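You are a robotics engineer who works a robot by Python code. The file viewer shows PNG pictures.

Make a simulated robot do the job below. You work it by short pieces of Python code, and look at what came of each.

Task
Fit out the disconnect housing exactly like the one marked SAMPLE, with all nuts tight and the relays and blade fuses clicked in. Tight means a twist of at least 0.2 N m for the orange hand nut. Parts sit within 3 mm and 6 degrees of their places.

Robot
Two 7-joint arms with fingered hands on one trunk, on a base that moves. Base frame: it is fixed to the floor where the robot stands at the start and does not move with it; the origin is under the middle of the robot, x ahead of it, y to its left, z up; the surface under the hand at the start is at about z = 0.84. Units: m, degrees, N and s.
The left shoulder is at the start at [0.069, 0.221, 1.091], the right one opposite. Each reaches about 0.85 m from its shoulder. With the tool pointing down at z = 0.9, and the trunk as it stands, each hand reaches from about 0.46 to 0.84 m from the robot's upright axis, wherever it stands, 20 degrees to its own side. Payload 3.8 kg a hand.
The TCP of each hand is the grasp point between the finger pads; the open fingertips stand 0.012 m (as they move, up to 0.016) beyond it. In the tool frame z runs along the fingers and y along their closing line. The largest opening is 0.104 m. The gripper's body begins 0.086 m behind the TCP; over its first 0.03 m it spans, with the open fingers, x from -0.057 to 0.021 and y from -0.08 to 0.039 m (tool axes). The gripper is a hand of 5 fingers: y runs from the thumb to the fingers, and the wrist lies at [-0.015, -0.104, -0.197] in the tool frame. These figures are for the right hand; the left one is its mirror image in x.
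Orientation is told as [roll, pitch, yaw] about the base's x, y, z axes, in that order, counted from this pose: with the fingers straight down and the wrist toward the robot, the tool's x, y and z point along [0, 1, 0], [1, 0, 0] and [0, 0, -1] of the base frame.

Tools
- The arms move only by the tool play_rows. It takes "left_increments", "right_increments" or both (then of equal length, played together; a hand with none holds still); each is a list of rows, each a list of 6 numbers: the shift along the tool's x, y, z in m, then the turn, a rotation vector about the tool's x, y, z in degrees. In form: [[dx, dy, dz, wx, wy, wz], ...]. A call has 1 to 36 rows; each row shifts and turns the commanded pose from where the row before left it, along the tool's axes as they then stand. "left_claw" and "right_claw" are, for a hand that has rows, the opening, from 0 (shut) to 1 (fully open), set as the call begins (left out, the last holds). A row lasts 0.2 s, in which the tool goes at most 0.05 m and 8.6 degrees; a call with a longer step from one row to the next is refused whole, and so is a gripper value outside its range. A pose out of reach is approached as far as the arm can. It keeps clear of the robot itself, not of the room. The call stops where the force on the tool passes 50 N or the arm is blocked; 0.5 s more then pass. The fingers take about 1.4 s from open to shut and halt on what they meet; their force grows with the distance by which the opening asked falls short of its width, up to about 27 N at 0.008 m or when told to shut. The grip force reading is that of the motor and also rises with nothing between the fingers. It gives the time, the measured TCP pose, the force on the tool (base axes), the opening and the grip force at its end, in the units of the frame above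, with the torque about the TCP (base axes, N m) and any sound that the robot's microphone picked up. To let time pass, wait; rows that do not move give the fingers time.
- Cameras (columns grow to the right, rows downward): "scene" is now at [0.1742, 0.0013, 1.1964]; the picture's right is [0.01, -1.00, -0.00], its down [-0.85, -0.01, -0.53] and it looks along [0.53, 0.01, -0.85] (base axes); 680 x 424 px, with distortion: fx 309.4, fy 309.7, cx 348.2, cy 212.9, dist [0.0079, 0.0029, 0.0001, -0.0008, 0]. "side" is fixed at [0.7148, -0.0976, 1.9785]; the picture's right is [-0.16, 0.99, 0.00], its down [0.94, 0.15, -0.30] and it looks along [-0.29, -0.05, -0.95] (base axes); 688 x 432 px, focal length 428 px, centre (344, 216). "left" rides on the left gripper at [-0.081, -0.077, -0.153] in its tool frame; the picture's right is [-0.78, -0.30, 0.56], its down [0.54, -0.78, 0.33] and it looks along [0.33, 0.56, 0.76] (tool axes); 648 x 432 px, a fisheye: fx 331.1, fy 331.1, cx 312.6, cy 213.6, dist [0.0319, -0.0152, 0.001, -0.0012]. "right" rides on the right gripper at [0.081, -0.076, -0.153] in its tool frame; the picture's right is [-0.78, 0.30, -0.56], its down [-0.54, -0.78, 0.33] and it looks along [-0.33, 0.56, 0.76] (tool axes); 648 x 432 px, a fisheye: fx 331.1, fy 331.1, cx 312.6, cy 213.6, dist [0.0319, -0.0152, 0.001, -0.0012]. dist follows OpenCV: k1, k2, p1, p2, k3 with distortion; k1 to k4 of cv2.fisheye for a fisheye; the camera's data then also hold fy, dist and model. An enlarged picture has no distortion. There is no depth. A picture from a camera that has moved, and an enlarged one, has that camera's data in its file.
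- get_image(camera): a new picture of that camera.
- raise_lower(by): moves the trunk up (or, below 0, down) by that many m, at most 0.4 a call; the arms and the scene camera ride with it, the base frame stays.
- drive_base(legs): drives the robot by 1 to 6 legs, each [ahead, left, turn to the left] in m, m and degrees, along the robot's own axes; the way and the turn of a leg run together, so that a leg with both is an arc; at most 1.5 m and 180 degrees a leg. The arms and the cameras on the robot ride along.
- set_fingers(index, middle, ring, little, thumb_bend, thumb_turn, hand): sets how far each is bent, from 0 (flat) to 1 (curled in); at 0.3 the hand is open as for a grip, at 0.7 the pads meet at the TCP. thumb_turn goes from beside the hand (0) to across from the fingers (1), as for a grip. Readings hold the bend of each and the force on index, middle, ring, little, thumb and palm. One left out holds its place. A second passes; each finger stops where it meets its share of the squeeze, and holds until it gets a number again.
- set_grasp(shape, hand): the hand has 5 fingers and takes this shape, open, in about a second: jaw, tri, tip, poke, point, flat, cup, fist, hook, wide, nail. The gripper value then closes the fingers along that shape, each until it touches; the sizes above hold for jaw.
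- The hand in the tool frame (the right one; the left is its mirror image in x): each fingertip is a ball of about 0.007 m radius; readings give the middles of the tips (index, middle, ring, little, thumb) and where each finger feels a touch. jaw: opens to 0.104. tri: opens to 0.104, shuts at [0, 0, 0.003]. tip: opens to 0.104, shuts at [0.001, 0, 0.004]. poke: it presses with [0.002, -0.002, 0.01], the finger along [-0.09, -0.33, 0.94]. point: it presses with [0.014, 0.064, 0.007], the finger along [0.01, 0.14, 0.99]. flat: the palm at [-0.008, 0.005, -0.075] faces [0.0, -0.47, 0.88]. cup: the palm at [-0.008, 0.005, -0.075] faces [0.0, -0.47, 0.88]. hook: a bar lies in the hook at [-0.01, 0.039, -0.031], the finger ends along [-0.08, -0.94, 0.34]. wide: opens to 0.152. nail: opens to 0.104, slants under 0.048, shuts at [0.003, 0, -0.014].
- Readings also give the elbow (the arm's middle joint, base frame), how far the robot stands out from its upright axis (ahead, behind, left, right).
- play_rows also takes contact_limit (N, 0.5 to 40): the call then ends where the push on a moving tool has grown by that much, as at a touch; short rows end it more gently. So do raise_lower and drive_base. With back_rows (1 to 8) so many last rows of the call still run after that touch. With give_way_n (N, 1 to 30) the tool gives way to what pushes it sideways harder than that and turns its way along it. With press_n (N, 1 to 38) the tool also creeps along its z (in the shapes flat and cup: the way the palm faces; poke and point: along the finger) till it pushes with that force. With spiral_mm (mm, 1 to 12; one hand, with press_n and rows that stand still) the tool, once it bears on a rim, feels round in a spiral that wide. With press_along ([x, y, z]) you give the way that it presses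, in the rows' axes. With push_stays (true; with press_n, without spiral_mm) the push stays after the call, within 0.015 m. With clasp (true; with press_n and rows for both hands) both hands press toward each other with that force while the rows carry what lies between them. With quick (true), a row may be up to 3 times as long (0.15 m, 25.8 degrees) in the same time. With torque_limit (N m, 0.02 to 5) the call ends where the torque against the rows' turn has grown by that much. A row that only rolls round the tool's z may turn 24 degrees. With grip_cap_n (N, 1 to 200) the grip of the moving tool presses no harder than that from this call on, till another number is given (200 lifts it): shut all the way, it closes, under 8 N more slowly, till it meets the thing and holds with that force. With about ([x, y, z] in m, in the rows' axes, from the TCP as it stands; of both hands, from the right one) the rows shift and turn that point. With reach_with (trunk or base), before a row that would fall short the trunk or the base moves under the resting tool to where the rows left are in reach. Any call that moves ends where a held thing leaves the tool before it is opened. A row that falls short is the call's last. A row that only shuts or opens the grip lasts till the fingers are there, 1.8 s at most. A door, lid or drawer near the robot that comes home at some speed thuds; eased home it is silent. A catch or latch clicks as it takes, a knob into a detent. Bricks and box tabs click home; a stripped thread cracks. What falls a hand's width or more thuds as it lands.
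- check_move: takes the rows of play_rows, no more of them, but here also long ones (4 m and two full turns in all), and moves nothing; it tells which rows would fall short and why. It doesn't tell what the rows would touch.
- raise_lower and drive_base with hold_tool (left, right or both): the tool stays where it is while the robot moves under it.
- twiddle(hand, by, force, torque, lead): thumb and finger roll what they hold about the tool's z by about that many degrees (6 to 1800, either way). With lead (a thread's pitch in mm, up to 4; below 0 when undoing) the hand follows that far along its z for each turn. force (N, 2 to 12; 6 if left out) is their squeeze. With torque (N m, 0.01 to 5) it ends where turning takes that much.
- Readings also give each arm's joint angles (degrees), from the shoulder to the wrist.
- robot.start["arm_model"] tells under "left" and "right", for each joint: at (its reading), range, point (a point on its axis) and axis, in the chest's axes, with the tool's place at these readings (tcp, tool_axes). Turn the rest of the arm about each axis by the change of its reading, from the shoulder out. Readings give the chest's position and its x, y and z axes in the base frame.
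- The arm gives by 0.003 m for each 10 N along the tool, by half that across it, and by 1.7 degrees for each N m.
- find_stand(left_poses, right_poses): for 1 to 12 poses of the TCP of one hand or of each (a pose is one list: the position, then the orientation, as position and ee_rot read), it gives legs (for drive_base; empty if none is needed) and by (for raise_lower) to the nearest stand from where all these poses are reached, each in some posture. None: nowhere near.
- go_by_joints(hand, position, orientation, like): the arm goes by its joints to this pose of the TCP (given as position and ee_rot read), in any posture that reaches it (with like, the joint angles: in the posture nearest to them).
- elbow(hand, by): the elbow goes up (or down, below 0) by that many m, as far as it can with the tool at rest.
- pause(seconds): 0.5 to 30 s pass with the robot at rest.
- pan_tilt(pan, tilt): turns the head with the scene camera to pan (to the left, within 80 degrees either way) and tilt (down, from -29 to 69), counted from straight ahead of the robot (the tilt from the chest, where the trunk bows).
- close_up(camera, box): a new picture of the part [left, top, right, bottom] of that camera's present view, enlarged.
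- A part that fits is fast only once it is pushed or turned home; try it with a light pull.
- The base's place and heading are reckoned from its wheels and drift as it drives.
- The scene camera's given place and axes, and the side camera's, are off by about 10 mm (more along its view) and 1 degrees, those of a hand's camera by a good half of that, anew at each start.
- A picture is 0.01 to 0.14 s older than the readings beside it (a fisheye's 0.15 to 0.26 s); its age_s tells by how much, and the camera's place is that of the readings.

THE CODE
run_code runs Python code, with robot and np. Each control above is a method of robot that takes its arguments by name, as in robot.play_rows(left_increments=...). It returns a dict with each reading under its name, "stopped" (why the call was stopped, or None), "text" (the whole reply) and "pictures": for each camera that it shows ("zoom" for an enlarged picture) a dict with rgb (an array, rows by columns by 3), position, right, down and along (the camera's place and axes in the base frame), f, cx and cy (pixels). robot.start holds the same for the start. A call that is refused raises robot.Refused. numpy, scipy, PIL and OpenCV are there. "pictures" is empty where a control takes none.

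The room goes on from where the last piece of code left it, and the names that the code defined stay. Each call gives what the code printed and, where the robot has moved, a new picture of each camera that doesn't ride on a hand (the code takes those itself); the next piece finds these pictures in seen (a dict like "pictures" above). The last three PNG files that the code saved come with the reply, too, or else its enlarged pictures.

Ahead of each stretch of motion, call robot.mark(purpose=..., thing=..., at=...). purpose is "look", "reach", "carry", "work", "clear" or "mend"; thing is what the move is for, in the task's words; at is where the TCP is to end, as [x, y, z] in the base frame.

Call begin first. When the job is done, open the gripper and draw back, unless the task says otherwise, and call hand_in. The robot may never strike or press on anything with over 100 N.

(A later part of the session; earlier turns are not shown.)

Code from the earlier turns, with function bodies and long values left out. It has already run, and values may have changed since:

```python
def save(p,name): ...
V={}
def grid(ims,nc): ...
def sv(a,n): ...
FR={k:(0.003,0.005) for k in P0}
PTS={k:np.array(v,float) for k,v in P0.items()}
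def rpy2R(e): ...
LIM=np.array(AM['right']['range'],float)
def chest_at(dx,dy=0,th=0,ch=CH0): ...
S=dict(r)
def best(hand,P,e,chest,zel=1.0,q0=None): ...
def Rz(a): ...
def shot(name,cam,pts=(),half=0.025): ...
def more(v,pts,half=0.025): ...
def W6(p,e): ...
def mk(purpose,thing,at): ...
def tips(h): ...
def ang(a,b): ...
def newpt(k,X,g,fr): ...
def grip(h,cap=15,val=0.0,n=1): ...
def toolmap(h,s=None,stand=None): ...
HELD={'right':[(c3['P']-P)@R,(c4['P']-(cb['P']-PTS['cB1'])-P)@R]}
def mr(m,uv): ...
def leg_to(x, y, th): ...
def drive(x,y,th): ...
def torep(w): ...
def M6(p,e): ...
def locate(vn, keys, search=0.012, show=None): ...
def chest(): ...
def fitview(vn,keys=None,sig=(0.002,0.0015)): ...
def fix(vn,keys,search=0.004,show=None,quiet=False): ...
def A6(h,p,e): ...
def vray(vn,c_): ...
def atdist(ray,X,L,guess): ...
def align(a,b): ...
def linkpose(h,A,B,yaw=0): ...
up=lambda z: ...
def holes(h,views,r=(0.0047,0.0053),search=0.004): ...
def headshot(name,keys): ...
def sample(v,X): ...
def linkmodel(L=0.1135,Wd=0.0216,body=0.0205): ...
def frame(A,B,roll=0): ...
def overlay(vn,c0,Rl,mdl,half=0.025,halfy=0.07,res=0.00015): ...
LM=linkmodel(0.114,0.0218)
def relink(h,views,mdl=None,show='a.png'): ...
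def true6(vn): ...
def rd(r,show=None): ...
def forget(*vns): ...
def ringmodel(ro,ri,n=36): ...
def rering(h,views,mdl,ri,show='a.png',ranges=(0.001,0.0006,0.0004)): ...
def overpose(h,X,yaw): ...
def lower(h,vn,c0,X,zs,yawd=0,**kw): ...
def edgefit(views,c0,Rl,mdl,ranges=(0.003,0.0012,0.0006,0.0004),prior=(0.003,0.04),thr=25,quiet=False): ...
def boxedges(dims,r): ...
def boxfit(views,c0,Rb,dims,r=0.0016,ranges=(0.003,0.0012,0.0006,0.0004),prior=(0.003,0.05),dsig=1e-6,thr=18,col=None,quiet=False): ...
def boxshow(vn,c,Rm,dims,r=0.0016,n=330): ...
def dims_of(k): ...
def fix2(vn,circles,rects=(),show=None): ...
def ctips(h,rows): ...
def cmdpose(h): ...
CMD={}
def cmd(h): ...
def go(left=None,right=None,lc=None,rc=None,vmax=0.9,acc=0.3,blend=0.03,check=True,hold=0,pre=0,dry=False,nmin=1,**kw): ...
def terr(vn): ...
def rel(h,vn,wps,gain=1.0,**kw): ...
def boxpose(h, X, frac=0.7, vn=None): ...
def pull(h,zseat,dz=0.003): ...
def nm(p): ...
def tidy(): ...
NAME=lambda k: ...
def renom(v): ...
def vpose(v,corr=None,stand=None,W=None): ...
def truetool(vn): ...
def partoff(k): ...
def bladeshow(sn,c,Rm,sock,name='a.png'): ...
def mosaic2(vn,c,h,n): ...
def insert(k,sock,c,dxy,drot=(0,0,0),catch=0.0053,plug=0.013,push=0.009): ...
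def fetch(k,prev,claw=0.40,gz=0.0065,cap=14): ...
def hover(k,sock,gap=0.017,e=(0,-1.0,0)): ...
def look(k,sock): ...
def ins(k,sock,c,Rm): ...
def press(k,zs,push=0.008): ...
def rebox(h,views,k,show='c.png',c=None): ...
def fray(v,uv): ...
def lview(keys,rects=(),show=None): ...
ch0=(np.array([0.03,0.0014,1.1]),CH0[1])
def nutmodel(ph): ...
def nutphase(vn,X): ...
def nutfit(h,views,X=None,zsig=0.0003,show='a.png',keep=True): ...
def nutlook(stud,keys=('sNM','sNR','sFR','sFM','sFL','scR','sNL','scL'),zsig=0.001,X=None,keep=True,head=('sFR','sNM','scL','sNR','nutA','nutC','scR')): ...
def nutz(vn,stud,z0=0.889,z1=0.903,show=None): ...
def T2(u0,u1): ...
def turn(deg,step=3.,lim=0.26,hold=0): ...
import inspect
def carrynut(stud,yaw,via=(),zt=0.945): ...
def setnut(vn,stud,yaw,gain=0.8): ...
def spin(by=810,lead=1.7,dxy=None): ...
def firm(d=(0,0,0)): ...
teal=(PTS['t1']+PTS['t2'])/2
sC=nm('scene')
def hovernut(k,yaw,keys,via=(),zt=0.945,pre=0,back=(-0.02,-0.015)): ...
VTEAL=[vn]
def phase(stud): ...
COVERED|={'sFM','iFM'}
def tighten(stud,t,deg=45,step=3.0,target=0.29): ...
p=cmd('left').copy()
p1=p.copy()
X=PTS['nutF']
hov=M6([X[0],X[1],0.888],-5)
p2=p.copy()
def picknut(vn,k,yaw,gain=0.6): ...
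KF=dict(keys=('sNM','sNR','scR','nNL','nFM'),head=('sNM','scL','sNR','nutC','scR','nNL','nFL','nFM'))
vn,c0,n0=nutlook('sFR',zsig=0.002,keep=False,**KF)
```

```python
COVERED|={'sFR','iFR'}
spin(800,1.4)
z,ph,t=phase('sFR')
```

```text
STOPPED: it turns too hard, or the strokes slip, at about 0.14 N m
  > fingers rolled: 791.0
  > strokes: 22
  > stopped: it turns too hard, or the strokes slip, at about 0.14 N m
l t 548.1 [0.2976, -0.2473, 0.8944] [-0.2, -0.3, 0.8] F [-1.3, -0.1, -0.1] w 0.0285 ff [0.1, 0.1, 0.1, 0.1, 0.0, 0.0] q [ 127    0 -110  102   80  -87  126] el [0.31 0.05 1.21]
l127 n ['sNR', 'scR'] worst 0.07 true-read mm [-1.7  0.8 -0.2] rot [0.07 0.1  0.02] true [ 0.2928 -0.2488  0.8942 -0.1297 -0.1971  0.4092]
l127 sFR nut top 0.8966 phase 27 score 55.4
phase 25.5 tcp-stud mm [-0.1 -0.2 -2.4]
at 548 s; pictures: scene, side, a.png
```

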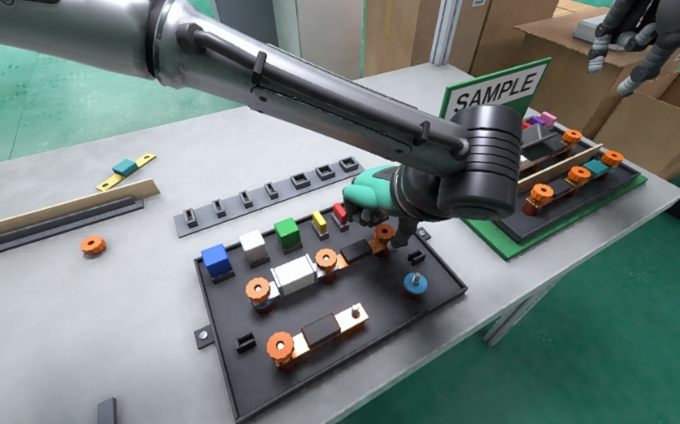

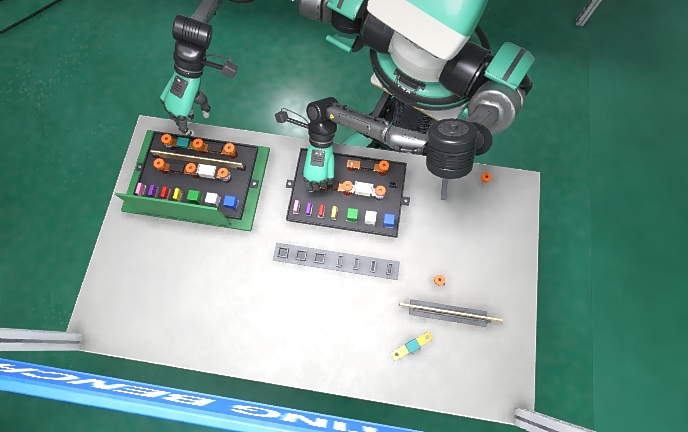

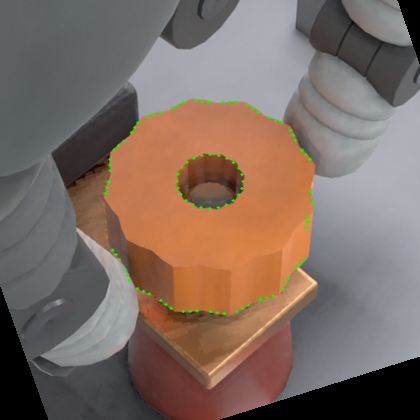

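```python
z,ph,t=tighten('sFR',t,deg=54,target=0.28)
```

```text
> left_mean force: [0.0, -3.21, 0.05]
  > left_touch: [[0.0006, 0.0128, 0.0026], -, -, -, [0.0013, -0.013, 0.0016]]
l t 549.9 [0.2971, -0.2477, 0.8936] [-0.3, -0.3, 0.8] F [-0.2, -4.2, 0.0] w 0.0201 ff [23.7, 0.1, 0.0, 0.0, 23.9, 0.1] q [ 127    0 -110  102   80  -87  126] el [0.31 0.05 1.21]
T0 [0.0, -0.01, -0.1] 27.0
STOPPED: stopped in row 16 (left hand): the torque grew by the amount asked; the commanded pose is now the measured one
  > left_touch: [[-0.0014, 0.0124, 0.004], -, -, -, [0.0055, -0.0148, 0.0026]]
l t 555.8 [0.2954, -0.2483, 0.893] [-0.1, -0.3, -41.1] F [-1.4, -0.9, -0.5] w 0.0194 ff [26.4, 0.0, 0.0, 0.0, 26.7, 0.0] q [ 128   14 -112  115   68  -62   93] el [0.33 0.12 1.21]
T [-0.09, -0.04, 0.41] [[-0.0014, 0.0158, 0.0036], [0.0052, -0.0177, 0.0024]]
l128 n ['sNR', 'scR', 'nFM'] worst 0.38 true-read mm [-0.7  0.6  1.5] rot [ 0.27  0.04 -1.05] true [  0.2917  -0.25     0.8945   0.0734  -0.0953 -42.5572]
l128 sFR nut top 0.8970 phase 6 score 45.9
phase 6.8 tcp-stud mm [-1.2 -1.3 -2.5]
at 556 s; pictures: scene, side, a.png
```

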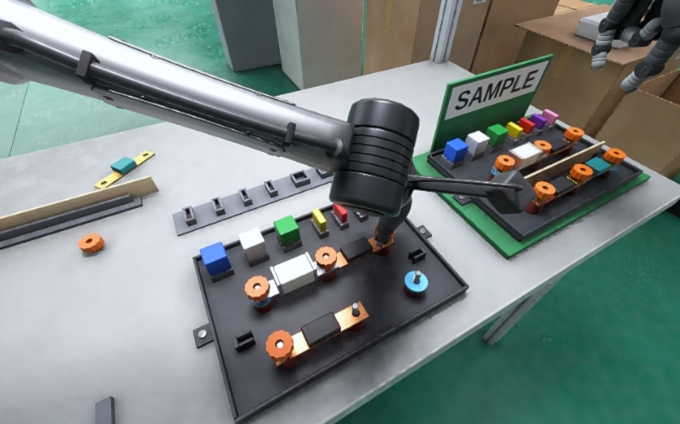

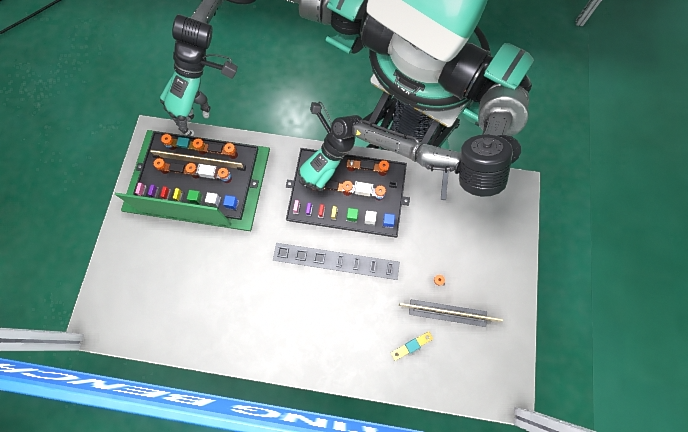

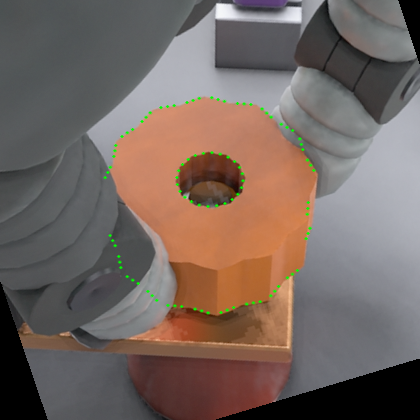

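```python
print(S.get('heard'))
PTS['nFR']=np.r_[PTS['sFR'][:2],0.8964]; FR['nFR']=FR['nutA']
c0,Rl=frame(PTS['t1'],PTS['t2']); print(np.abs(LM[0]).max(0))
sv(grid([overlay(v_,c0,Rl,LM,0.02,0.065,0.00015) for v_ in(VTEAL[0],sC)],1),'a.png')
p=cmd('left').copy(); p1=p.copy(); p1[2]=0.95
T_=np.r_[teal[:2],0.8548]
go(left=[p1,M6(T_+[-0.02,-0.01,0.09],36.6),M6(T_,36.6)],dry=True)
```

```text
snap
[0.057  0.0109 0.    ]
17 rows every row is in reach
left fingertips at the last pose, as now bent (base frame): [[0.694, 0.081, 0.851], [0.673, 0.079, 0.914], [0.661, 0.09, 0.92], [0.653, 0.099, 0.925], [0.662, 0.066, 0.853]]
at 556 s; pictures: scene, side, a.png
```

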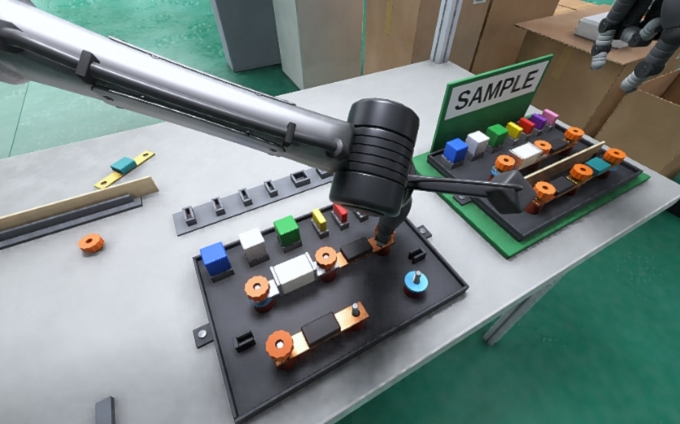

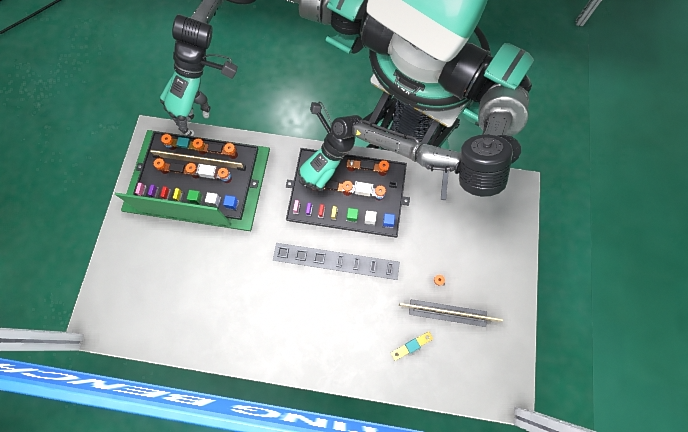

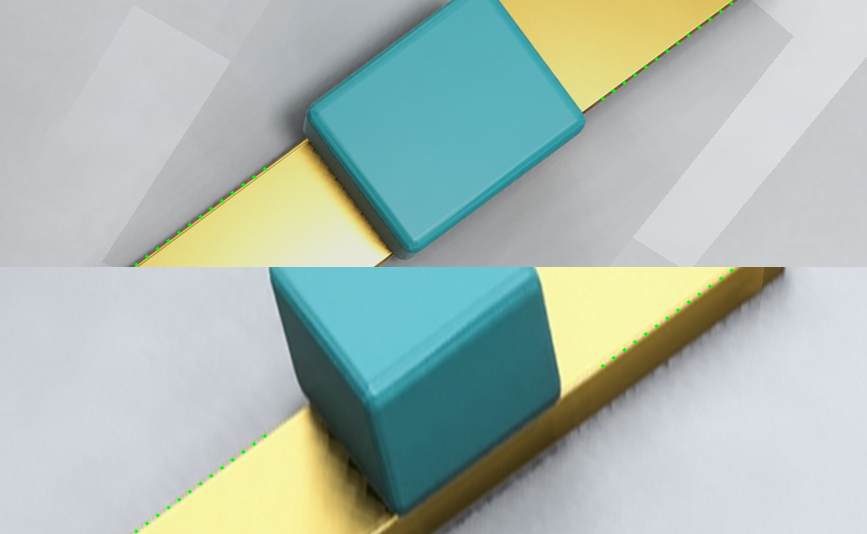

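```python
S.pop('heard',None)
p=cmd('left').copy(); p1=p.copy(); p1[2]=0.93
p2=M6([0.40,-0.17,0.96],-20)
mk('clear','orange hand nut',p2)
go(left=[p1,p2],lc=0.36,pre=2,blend=0.02)
T_=np.r_[teal[:2],0.8548]; hov=M6(np.r_[teal[:2],0.888],36.6)
mk('reach','teal fuse',hov)
rd(robot.set_grasp(shape='tri',hand='left')); CMD[(S['t'],'left')]=p2
go(left=[M6(T_+[-0.025,-0.015,0.09],36.6),hov],lc=0.38,hold=2,blend=0.03)
vn=lview(['t1','t2'],show='a.png'); terr(vn); print(tips('left'))
```

```text
l t 559.1 [0.401, -0.167, 0.9598] [-0.1, 0.1, -19.5] F [-0.2, -0.9, -0.9] w 0.0391 ff [0.0, 0.1, 0.1, 0.1, 0.1, 0.0] q [ 136   30 -113  114   77  -72   91] el [0.33 0.2  1.23]
  > left_mean force: [0.09, -0.1, 0.21]
l t 563.1 [0.6778, 0.0731, 0.8889] [0.1, 0.0, 37.0] F [-0.3, 0.2, 0.1] w 0.04 ff [0.0, 0.1, 0.0, 0.1, 0.0, 0.0] q [ 120   40 -123   71   73  -76   95] el [0.36 0.25 1.16]
l129 n ['t2'] worst 0.01 true-read mm [-2.4 -1.6 -1.3] rot [0.09 0.1  0.  ] true [ 0.6745  0.0665  0.8876  0.2346  0.0279 36.5981]
  true-cmd mm [-4.  -1.2 -0.4] deg [ 0.23  0.03 -0.  ]
[[-0.0087  0.0281  0.0039]
 [ 0.0087  0.0268  0.0042]
 [ 0.0248 -0.0075 -0.0558]
 [ 0.0363 -0.0076 -0.0626]
 [-0.0006 -0.0276  0.0024]]
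at 563 s; pictures: scene, side, a.png, b.png
```

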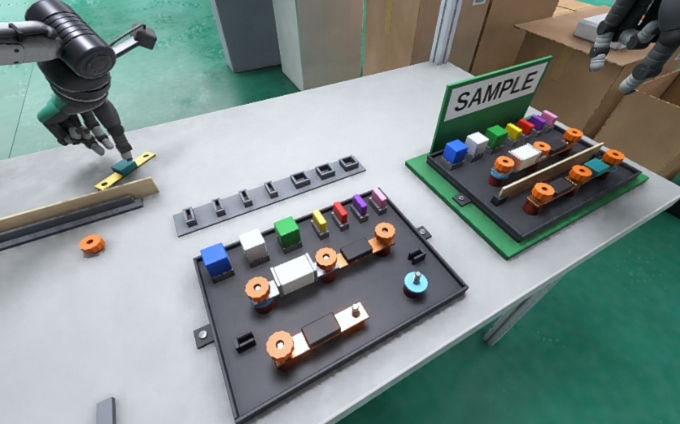

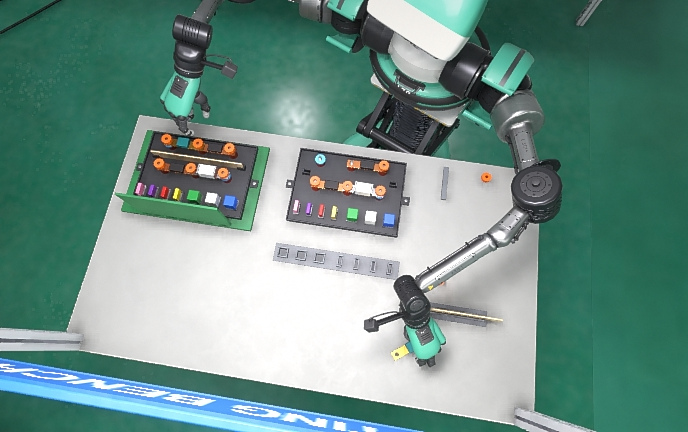

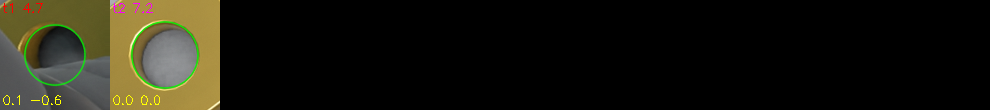

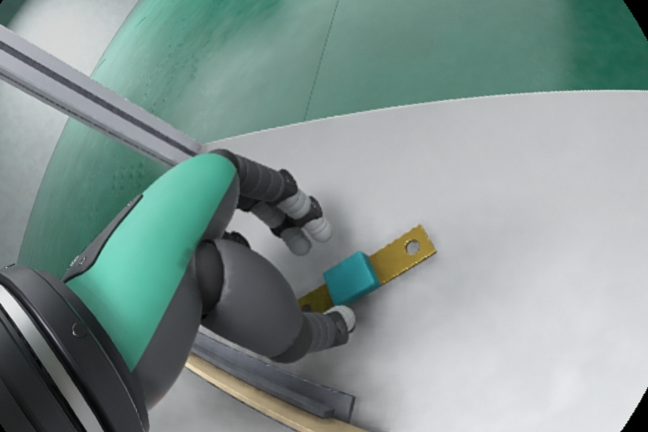

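```python
c0,Rl=frame(PTS['t1'],PTS['t2']); more(V[vn],[c0,(c0+PTS['t2'])/2],0.03)
c1,R1=edgefit([vn],c0,Rl,LM,(0.001,0.0006,0.0004),prior=(0.002,0.003))
sv(overlay(vn,c1,R1,LM,0.05,0.06,0.00018),'a.png')
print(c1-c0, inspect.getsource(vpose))
```

```text
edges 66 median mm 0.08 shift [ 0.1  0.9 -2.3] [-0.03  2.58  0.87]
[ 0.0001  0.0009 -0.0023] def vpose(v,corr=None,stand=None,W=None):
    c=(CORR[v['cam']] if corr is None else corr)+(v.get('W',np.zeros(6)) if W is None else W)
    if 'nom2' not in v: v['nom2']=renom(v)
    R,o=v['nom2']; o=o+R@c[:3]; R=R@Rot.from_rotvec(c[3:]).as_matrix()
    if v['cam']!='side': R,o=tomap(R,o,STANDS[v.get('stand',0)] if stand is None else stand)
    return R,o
at 563 s; pictures: a.png
```

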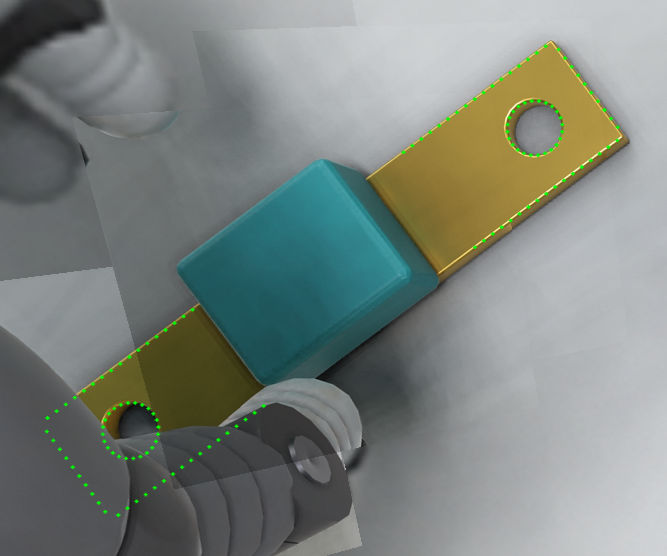

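```python
yawT=36.6; d=np.array([-0.0037,-0.0012,0.0002,0,0,0]); T_=np.r_[teal[:2],0.8549]
mk('reach','teal fuse',T_)
go(left=[M6(T_+up(0.016),yawT)-d,M6(T_,yawT)-d],vmax=0.3,acc=0.15,blend=0.006)
grip('left',15)
COVERED|={'t1','t2'}
vn=nm('l'); shot(vn,'left'); fix2(vn,['t2']); save(V[vn]['full'],'b.png')
P,R=truetool(vn); HELD['left']=[(PTS['t2']-P)@R,(PTS['t1']-P)@R]; print(HELD['left'])
```

```text
l t 564.4 [0.6826, 0.0725, 0.8562] [0.1, 0.0, 37.0] F [0.9, 0.1, 0.5] w 0.04 ff [0.0, 0.0, 0.0, 0.0, 0.0, 0.1] q [ 119   39 -125   70   73  -73   97] el [0.36 0.24 1.14]
  > left_mean force: [0.32, 0.21, -0.09]
  > left_touch: [[-0.0086, 0.0113, 0.0041], [0.0086, 0.0122, 0.0044], -, -, [-0.0003, -0.0146, 0.0034]]
l t 565.9 [0.6816, 0.074, 0.8553] [0.1, 0.0, 37.0] F [0.5, 0.4, 0.0] w 0.0206 ff [7.5, 6.8, 0.1, 0.1, 13.9, 0.0] q [ 118   39 -125   70   73  -73   97] el [0.36 0.24 1.15]
[[-0.0093, 0.0161, 0.0038], [0.0088, 0.0165, 0.0042], [-0.0003, -0.0188, 0.0036]] 15.0
l130 n ['t2'] worst 0.00 true-read mm [-1.  -0.8 -0.1] rot [ 0.08  0.2  -0.02] true [ 0.6797  0.0682  0.8552  0.2876  0.1117 36.5718]
[array([-0.0447, -0.0012,  0.0108]), array([ 0.0451, -0.0012,  0.0112])]
at 566 s; pictures: scene, side, b.png
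```

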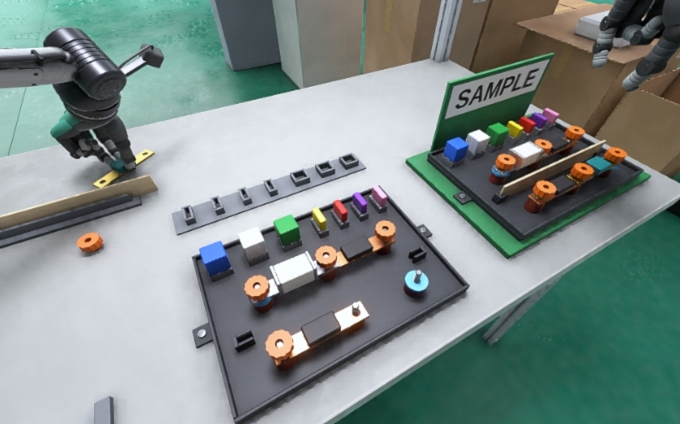

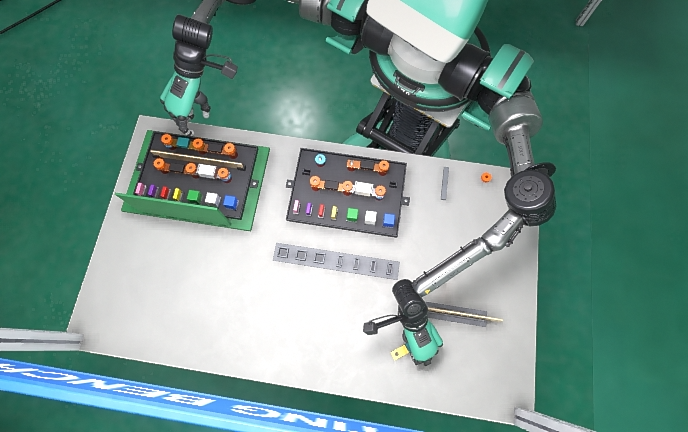

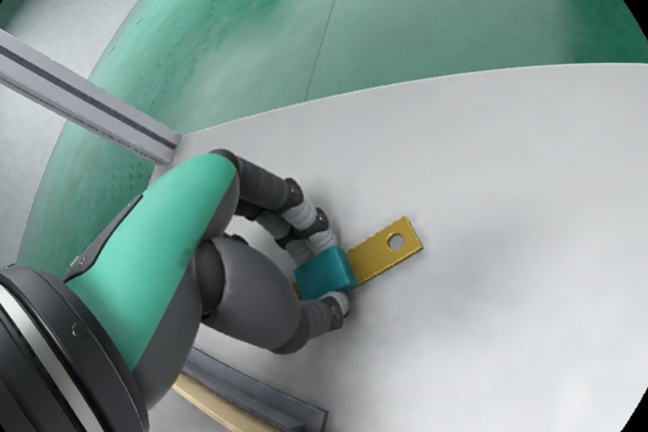

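```python
jobs2={'tealP':[(np.array([0.2179,-0.2035,0.888]),0)],'div':[(np.array([0.5825,0.15,0.875]),0),(np.array([0.5825,0.15,0.95]),0)],'divP':[(np.array([0.2555,-0.1586,0.88]),0)],'NM':[(PTS['sNM'],y) for y in(10,-40)],'NR':[(PTS['sNR'],y) for y in(5,-40)],'nutA':[(PTS['nutA'],y) for y in(-90,-70)]}
for st in [(-0.195,-0.089,0),(-0.18,-0.089,0),(-0.18,-0.11,0),(-0.17,-0.12,3),(-0.19,-0.10,-3)]:
    ch=chest_at(*st,ch=ch0); print(st,{k:[int(best('left',P,y,ch)[1]) for P,y in v] for k,v in jobs2.items()})
```

```text
(-0.195, -0.089, 0) {'tealP': [24], 'div': [36, 34], 'divP': [24], 'NM': [24, 20], 'NR': [17, 29], 'nutA': [29, 22]}
(-0.18, -0.089, 0) {'tealP': [24], 'div': [46, 42], 'divP': [24], 'NM': [24, 17], 'NR': [17, 28], 'nutA': [26, 19]}
(-0.18, -0.11, 0) {'tealP': [24], 'div': [45, 42], 'divP': [24], 'NM': [22, 15], 'NR': [21, 28], 'nutA': [29, 22]}
(-0.17, -0.12, 3) {'tealP': [24], 'div': [43, 42], 'divP': [24], 'NM': [21, 14], 'NR': [19, 27], 'nutA': [30, 23]}
(-0.19, -0.1, -3) {'tealP': [24], 'div': [46, 42], 'divP': [24], 'NM': [22, 15], 'NR': [22, 28], 'nutA': [25, 21]}
at 566 s; pictures: none, as the robot has not moved
```

```python
p=cmd('left').copy(); p1=p.copy(); p1[2]=0.945
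b=np.array(S['robot x, y, heading']); rel_=np.array([0.425,-0.085]); q=b[:2]+Rz(np.radians(b[2]))[:2,:2]@rel_
p2=W6([q[0],q[1],0.96],b[2]); print(p2)
mk('carry','teal fuse',[0.218,-0.2035,0.915])
go(left=[p1,p2],blend=0.03)
drive(-0.19,-0.095,0)
sD=nm('scene'); shot(sD,'scene'); locate(sD,['sNM','sNR','scL','scR','nutA','nutC','nNL','nFL'],show='a.png'); print(S['left_finger forces'],S['left_position'],S['left_ee_rot'])
```

```text
[  0.2726  -0.2421   0.96     0.       0.     -24.2   ]
  > left_touch: [[-0.0097, 0.0123, 0.0038], [0.0093, 0.012, 0.0044], -, -, [0.0005, -0.0145, 0.003]]
l t 569.8 [0.2729, -0.2407, 0.9595] [0.3, -0.1, -24.0] F [1.0, -0.9, -0.6] w 0.0197 ff [7.6, 6.9, 0.0, 0.1, 14.5, 0.0] q [ 132   11 -102  113   78  -81  104] el [0.32 0.11 1.24]
leg [-0.0843, -0.1267, 24.61]
571.8 [-0.1853, -0.0949, -0.4]
stand 4 [-3.1  0.2] -0.06 n 8 res mm [0.1 0.  0.1 0.  0.  0.1 0.1 0.1 0.  0.1 0.2 0.1 0.4 0.  0.2 0. ]
[7.5, 6.9, 0.0, 0.1, 14.4, 0.0] [0.2393, -0.1817, 0.9606] [-0.1, -0.1, -0.1]
at 572 s; pictures: scene, side, a.png
```

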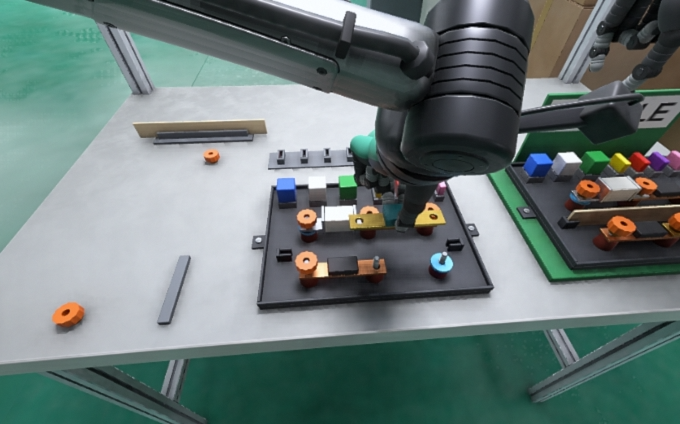

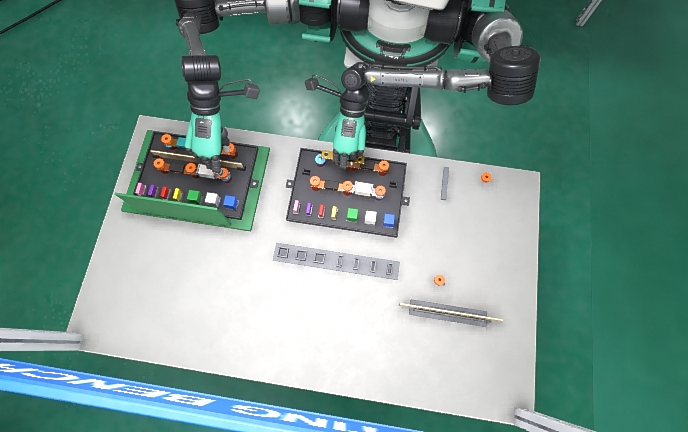

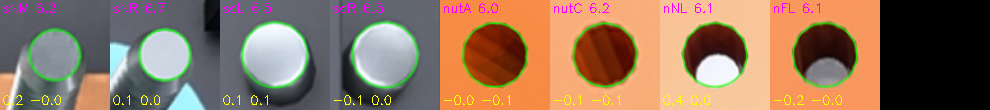

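```python
KH=['sNM','sNR','scL','scR','nutA','nutC','nNL','nFL']
vn=lview(['sNR','scR','nFR','sNM','nNL']); terr(vn)
sn=nm('scene'); headshot(sn,KH); dn=nm('side'); shot(dn,'side')
relink('left',[vn,sn,dn],show='c.png'); forget(vn,sn)
A=PTS['sNR']+up(0.012); B=PTS['sNM']+up(0.012); P,e=linkpose('left',A,B); print(P,e)
```

```text
l132 n ['sNR', 'scR', 'nFR', 'sNM', 'nNL'] worst 0.08 true-read mm [-0.6  2.1 -1.1] rot [-0.05  0.    0.01] true [ 0.2354 -0.1796  0.9595 -0.1488 -0.0976 -0.1459]
  true-cmd mm [-1.3  0.4  0.5] deg [0.05 0.02 0.05]
scene133 n 8 worst 0.21 [ 0.   0.1 -0.1]
edges 177 median mm 0.11 shift [ 0.4 -0.9 -0.3] [0.35 1.31 0.03]
holes [ 0.2345 -0.2254  0.9483] [ 0.2347 -0.1354  0.9482] roll 1.3 in hand [array([-0.0457, -0.0008,  0.0113]), array([ 0.0443, -0.0009,  0.0112])]
[ 0.2187 -0.2028  0.9156] [-0.0479  0.     -0.0724]
at 572 s; pictures: scene, side, b.png, c.png
```

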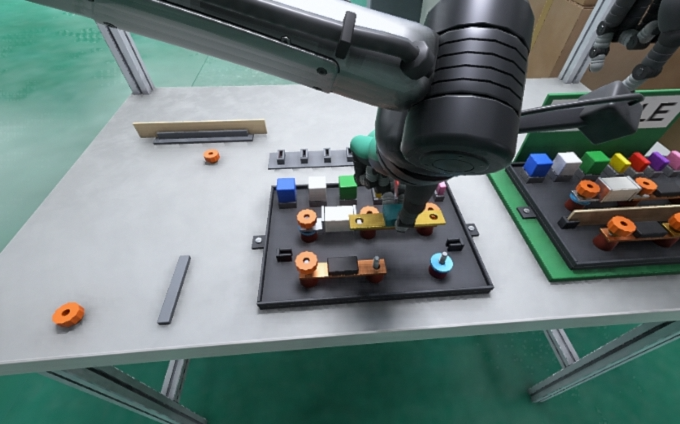

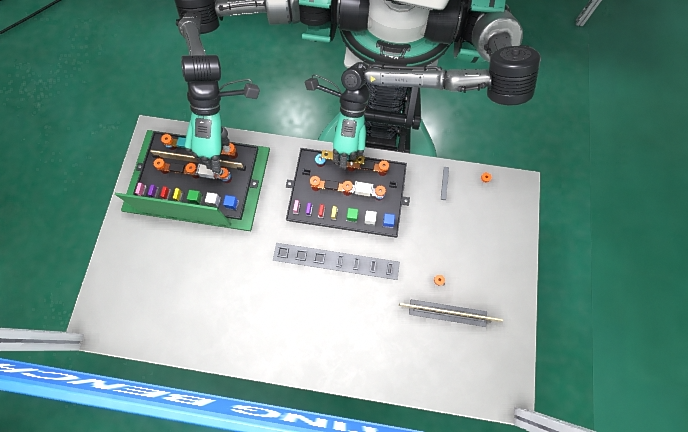

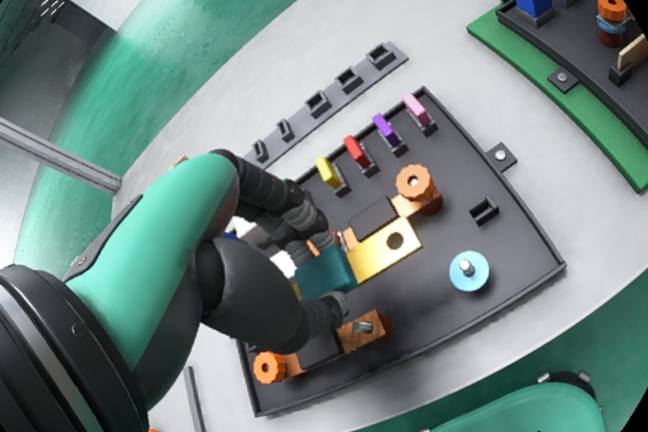

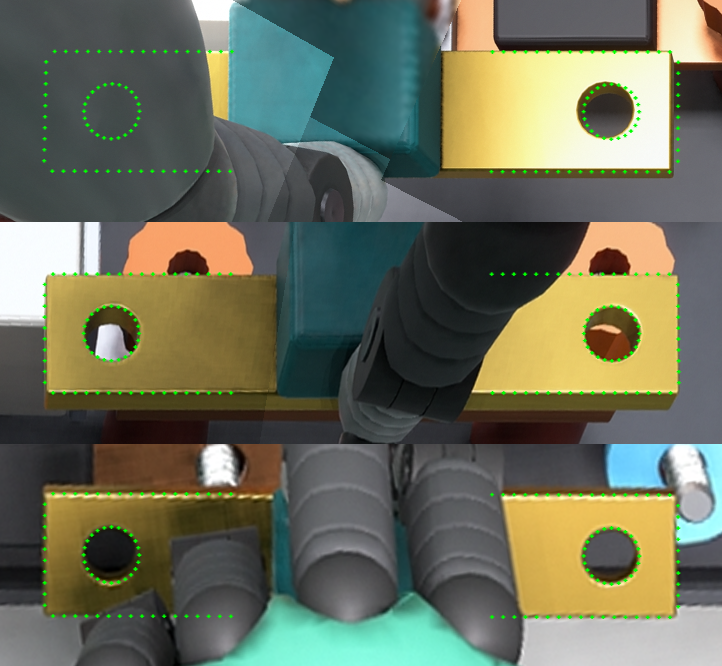

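```python
HELD['left']=[a+[0.0005,0,0] for a in HELD['left']]
A=PTS['sNR']+up(0.010); B=PTS['sNM']+up(0.010); P,e=linkpose('left',A,B)
mk('carry','teal fuse',P)
rel('left',vn,[W6(P+up(0.018),e),W6(P,e)],gain=0.8,vmax=0.4,acc=0.15,blend=0.012,hold=2)
def linklook():
    vn=lview(['sNR','scR','nFR','sNM','nNL']); terr(vn)
    sn=nm('scene'); headshot(sn,KH); dn=nm('side'); shot(dn,'side')
    A_,B_=relink('left',[vn,sn,dn],show='c.png'); forget(vn,sn); print('hole-stud',((A_-PTS['sNR'])*1000).round(1),((B_-PTS['sNM'])*1000).round(1)); return vn,A_,B_
vn,A_,B_=linklook()
```

```text
true-cmd mm [-1.3  0.4  0.5] deg [0.05 0.02 0.05]
  > left_mean force: [0.41, -0.18, -0.86]
  > left_touch: [[-0.0086, 0.0118, 0.0045], [0.0085, 0.0126, 0.0042], -, -, [0.0001, -0.0135, 0.0028]]
l t 573.7 [0.2232, -0.2033, 0.9146] [-0.1, -0.1, -0.1] F [0.3, 0.6, -1.4] w 0.0198 ff [7.5, 6.6, 0.0, 0.1, 14.1, 0.0] q [ 128    4 -105  112   74  -80  111] el [0.15 0.12 1.22]
l135 n ['scR', 'nFR', 'nNL'] worst 0.07 true-read mm [-2.6 -0.4 -0. ] rot [-0.03  0.08 -0.05] true [ 0.2172 -0.2037  0.9146 -0.1332 -0.0198 -0.2049]
  true-cmd mm [-2.5 -0.1  1.4] deg [-0.04 -0.01 -0.09]
scene136 n 5 worst 0.22 [ 0.  -0.  -0.1]
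edges 162 median mm 0.15 shift [ 0.9  0.8 -0.9] [ 0.18  2.83 -0.07]
holes [ 0.2171 -0.2481  0.9022] [ 0.2175 -0.1581  0.9024] roll 2.8 in hand [array([-0.0444,  0.0001,  0.0124]), array([0.0456, 0.0001, 0.012 ])]
hole-stud [-0.8  0.4 10. ] [-0.4  0.4 10.1]
at 574 s; pictures: scene, side, b.png, c.png
```

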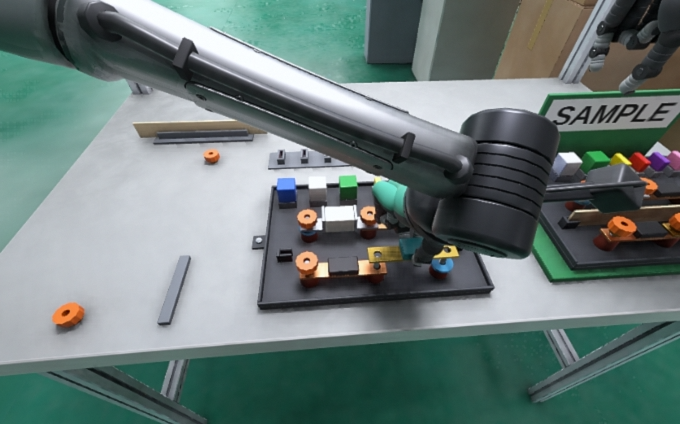

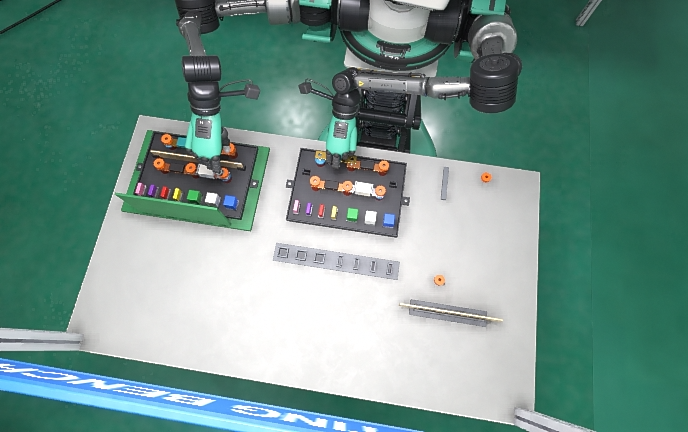

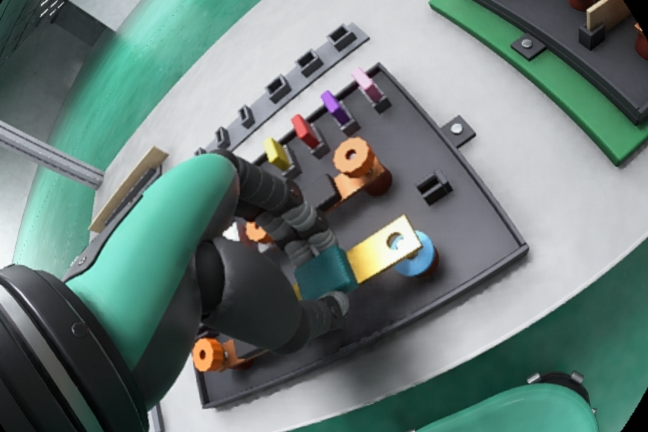

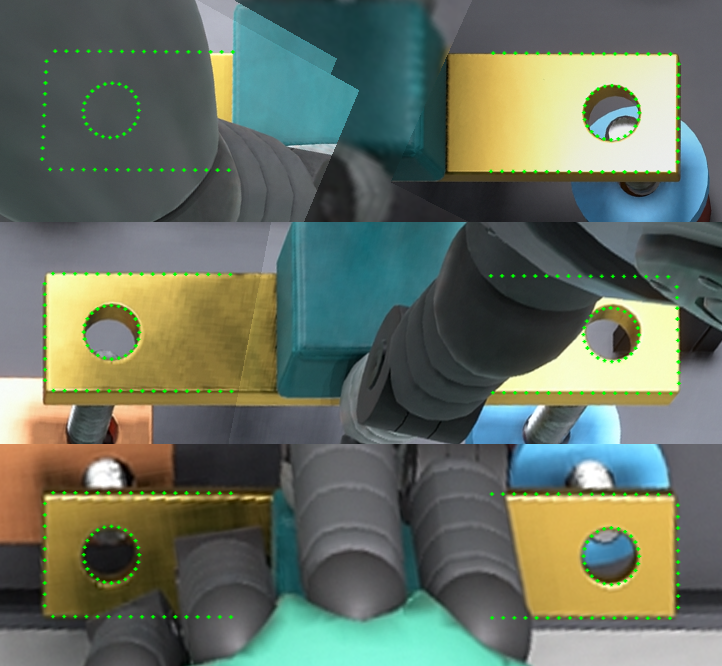

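```python
p=cmd('left').copy(); a=p.copy(); a[:3]+=[0.0005,-0.0004,-0.004]; b=a.copy(); b[2]=p[2]-0.0255
mk('carry','teal fuse',b)
go(left=[a,b],vmax=0.14,acc=0.07,blend=0.002,contact_limit=4,hold=2)
vn,A_,B_=linklook()
```

```text
> left_mean force: [0.29, 0.19, 0.92]
  > left_touch: [[-0.0081, 0.0113, 0.0034], [0.0089, 0.0107, 0.0039], -, -, [0.0005, -0.0155, 0.0027]]
l t 575.5 [0.2243, -0.2039, 0.8906] [-0.1, -0.1, -0.2] F [0.1, -0.4, 1.7] w 0.0192 ff [7.3, 7.0, 0.0, 0.0, 14.0, 0.0] q [ 126    3 -108  112   71  -78  114] el [0.15 0.12 1.21]
l138 n ['sNR', 'scR', 'nFR'] worst 0.09 true-read mm [-2.3 -0.3 -1.3] rot [-0.13  0.05  0.03] true [ 0.2186 -0.2041  0.8893 -0.2253 -0.0518 -0.2278]
  true-cmd mm [-1.6 -0.1  1.6] deg [-0.14 -0.04 -0.11]
scene139 n 6 worst 0.25 [-0.   0.1 -0.1]
edges 129 median mm 0.10 shift [-1.2 -0.1  0.7] [0.39 0.38 1.05]
holes [ 0.2182 -0.2487  0.8775] [ 0.2169 -0.1587  0.8781] roll 0.4 in hand [array([-0.0445, -0.0003,  0.012 ]), array([ 0.0455, -0.0019,  0.011 ])]
hole-stud [  0.3  -0.1 -14.8] [ -1.   -0.1 -14.2]
at 576 s; pictures: scene, side, b.png, c.png
```

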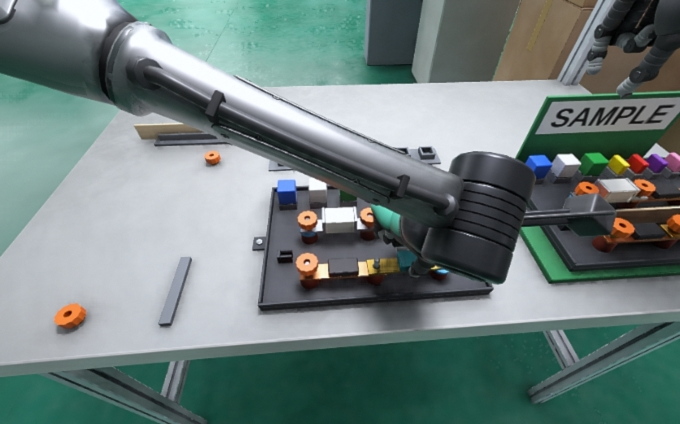

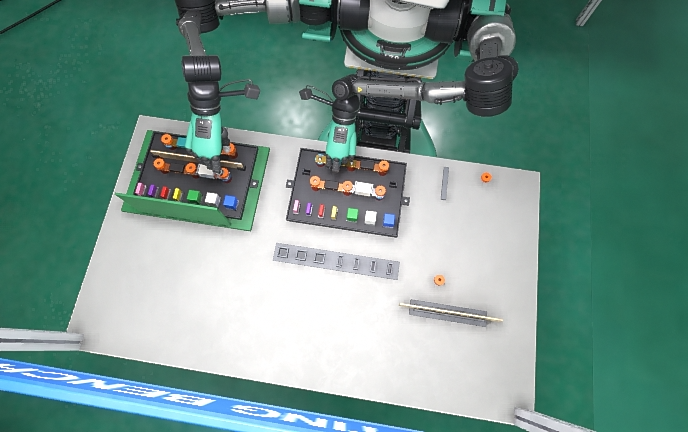

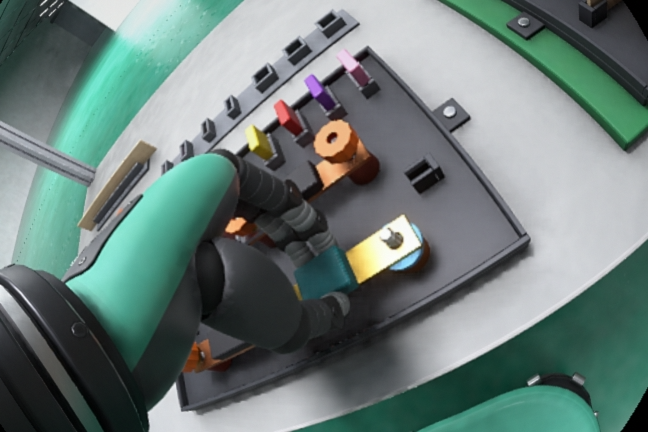

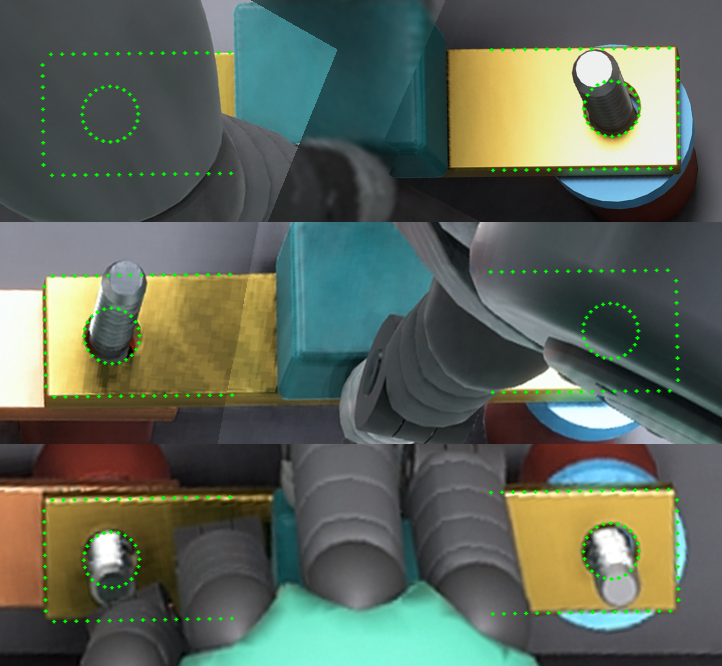

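```python
p=cmd('left').copy(); p1=p.copy(); p1[2]=0.95
X=PTS['nutA']; ch=chest_at(-0.188,-0.095,-0.4,ch=ch0)
for y in (0,-20,-40,-60,-80):
    print(y,end=' '); 
    try: go(left=[p1,M6([X[0]+0.01,X[1]-0.025,0.95],y),M6([X[0],X[1],0.856],y)],dry=True)
    except Exception as e: print(e)
    print('   ',[np.round(a,2) for a in best('left',X,y,ch,q0=np.array([125,60,-110,130,70,-40,40.]))])
print(LIM)
```

```text
0 16 rows left hand would fall short: row 8, 9, 10, 11, 12, 13, 14, 15 (row 8: joint 4 at its end (1 is at the shoulder); short by 0.01 m and 0.0 degrees; the last pose is in reach with the trunk moved by 0.05 m; with reach_with the robot looks for a place from which the rows are in reach)
left fingertips at the last pose, as now bent (base frame): [[0.21, 0.216, 0.852], [0.21, 0.233, 0.852], [0.189, 0.249, 0.921], [0.188, 0.261, 0.927], [0.174, 0.224, 0.853]]
    [array([ 86.91, 108.95, -85.22, 144.  ,  60.  , -52.49,  46.36]), np.float64(-37.7), array([-0.18,  0.41,  1.11])]
-20 16 rows left hand would fall short: row 8, 9, 10, 11, 12, 13, 14, 15 (row 8: joint 4 at its end (1 is at the shoulder); short by 0.017 m and 1.0 degrees; another posture of the arm reaches the last pose; with reach_with the robot looks for a place from which the rows are in reach)
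left fingertips at the last pose, as now bent (base frame): [[0.206, 0.211, 0.852], [0.212, 0.227, 0.852], [0.197, 0.249, 0.921], [0.2, 0.261, 0.927], [0.175, 0.231, 0.853]]
    [array([ 91.52, 112.38, -89.36, 141.31,  77.21, -45.04,  13.61]), np.float64(2.69), array([-0.2 ,  0.41,  1.11])]
-40 16 rows left hand would fall short: row 9, 10, 11, 13, 14, 15 (row 9: joint 4 at its end (1 is at the shoulder); short by 0.041 m and 4.0 degrees; another posture of the arm reaches the last pose; with reach_with the robot looks for a place from which the rows are in reach)
left fingertips at the last pose, as now bent (base frame): [[0.201, 0.207, 0.852], [0.212, 0.22, 0.852], [0.206, 0.246, 0.921], [0.213, 0.256, 0.927], [0.178, 0.237, 0.853]]
    [array([ 92.39, 109.92, -89.34, 134.07,  99.11, -46.49, -20.96]), np.float64(9.93), array([-0.19,  0.41,  1.1 ])]
-60 16 rows every row is in reach
left fingertips at the last pose, as now bent (base frame): [[0.195, 0.206, 0.852], [0.209, 0.215, 0.852], [0.213, 0.241, 0.921], [0.223, 0.248, 0.927], [0.184, 0.241, 0.853]]
    [array([ 93.07, 104.71, -89.05, 126.26, 114.13, -54.95, -48.02]), np.float64(17.74), array([-0.16,  0.42,  1.1 ])]
-80 17 rows every row is in reach
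left fingertips at the last pose, as now bent (base frame): [[0.188, 0.207, 0.852], [0.205, 0.21, 0.852], [0.217, 0.233, 0.921], [0.229, 0.236, 0.927], [0.19, 0.243, 0.853]]
    [array([ 92.49,  97.99, -87.62, 118.74, 122.  , -66.2 , -68.05]), np.float64(25.26), array([-0.13,  0.42,  1.1 ])]
[[ -66.  170.]
 [ -23.  147.]
 [-147.  147.]
 [   2.  144.]
 [-164.  164.]
 [-115.  115.]
 [-172.  172.]]
at 576 s; pictures: scene, side
```

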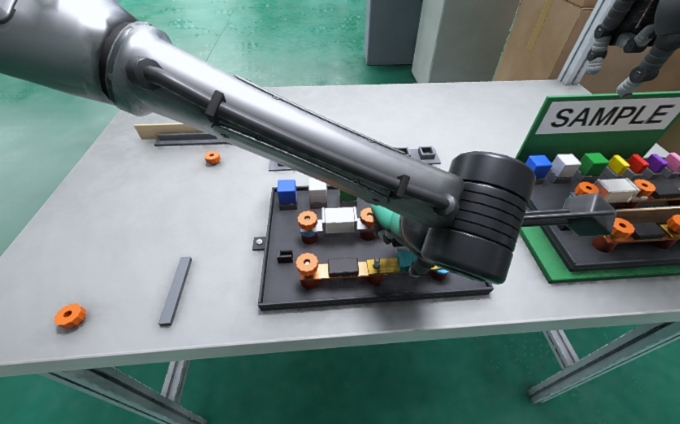

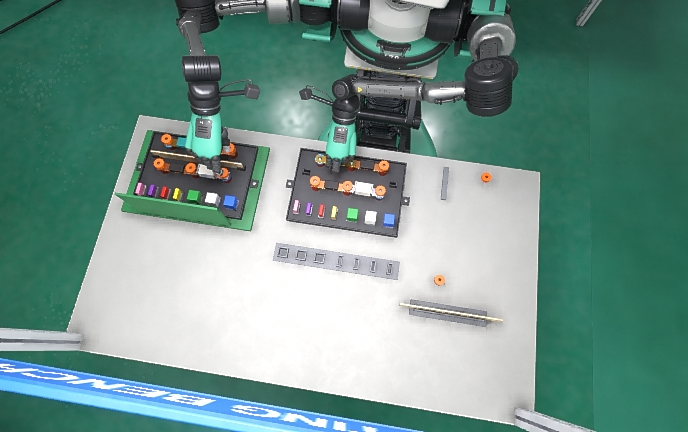

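```python
p=cmd('left').copy(); p1=p.copy(); p1[2]=0.925; p2=M6([0.25,-0.14,0.96],-8)
mk('clear','teal fuse',p2)
go(left=[p1,p2],lc=0.37,pre=2,blend=0.02)
X=PTS['nutA']; mk('reach','orange hand nut',np.r_[X[:2],0.888])
rd(robot.set_grasp(shape='tip',hand='left')); CMD[(S['t'],'left')]=p2
vn=hovernut('nutA',-70,['nutA','nutC','scL','nNL','nFL'],via=[M6([0.27,0.05,0.955],-42)],back=(0.012,-0.02))
```

```text
l t 578.7 [0.2534, -0.1406, 0.9611] [0.1, -0.1, -8.0] F [1.0, -0.5, -0.4] w 0.0369 ff [0.0, 0.0, 0.0, 0.1, 0.0, 0.1] q [ 132   21 -104  119   76  -74   94] el [0.13 0.21 1.23]
  > left_mean force: [0.17, -0.23, -0.26]
l t 583.1 [0.1933, 0.2233, 0.8884] [-0.1, 0.0, -70.1] F [0.5, -0.2, -0.4] w 0.0434 ff [0.0, 0.0, 0.0, 0.0, 0.1, 0.0] q [ 128  103 -115  123  114  -70  -52] el [-0.14  0.42  1.07]
l141 n ['nutA', 'scL', 'nNL', 'nFL'] worst 0.18 true-read mm [-0.4  0.2  0.2] rot [ 0.08 -0.05  0.08] true [  0.19     0.2235   0.8886  -0.0261   0.054  -70.0788]
  true-cmd mm [-0.9 -0.6  0.6] deg [-0.03  0.05 -0.08]
at 583 s; pictures: scene, side, a.png, b.png
```

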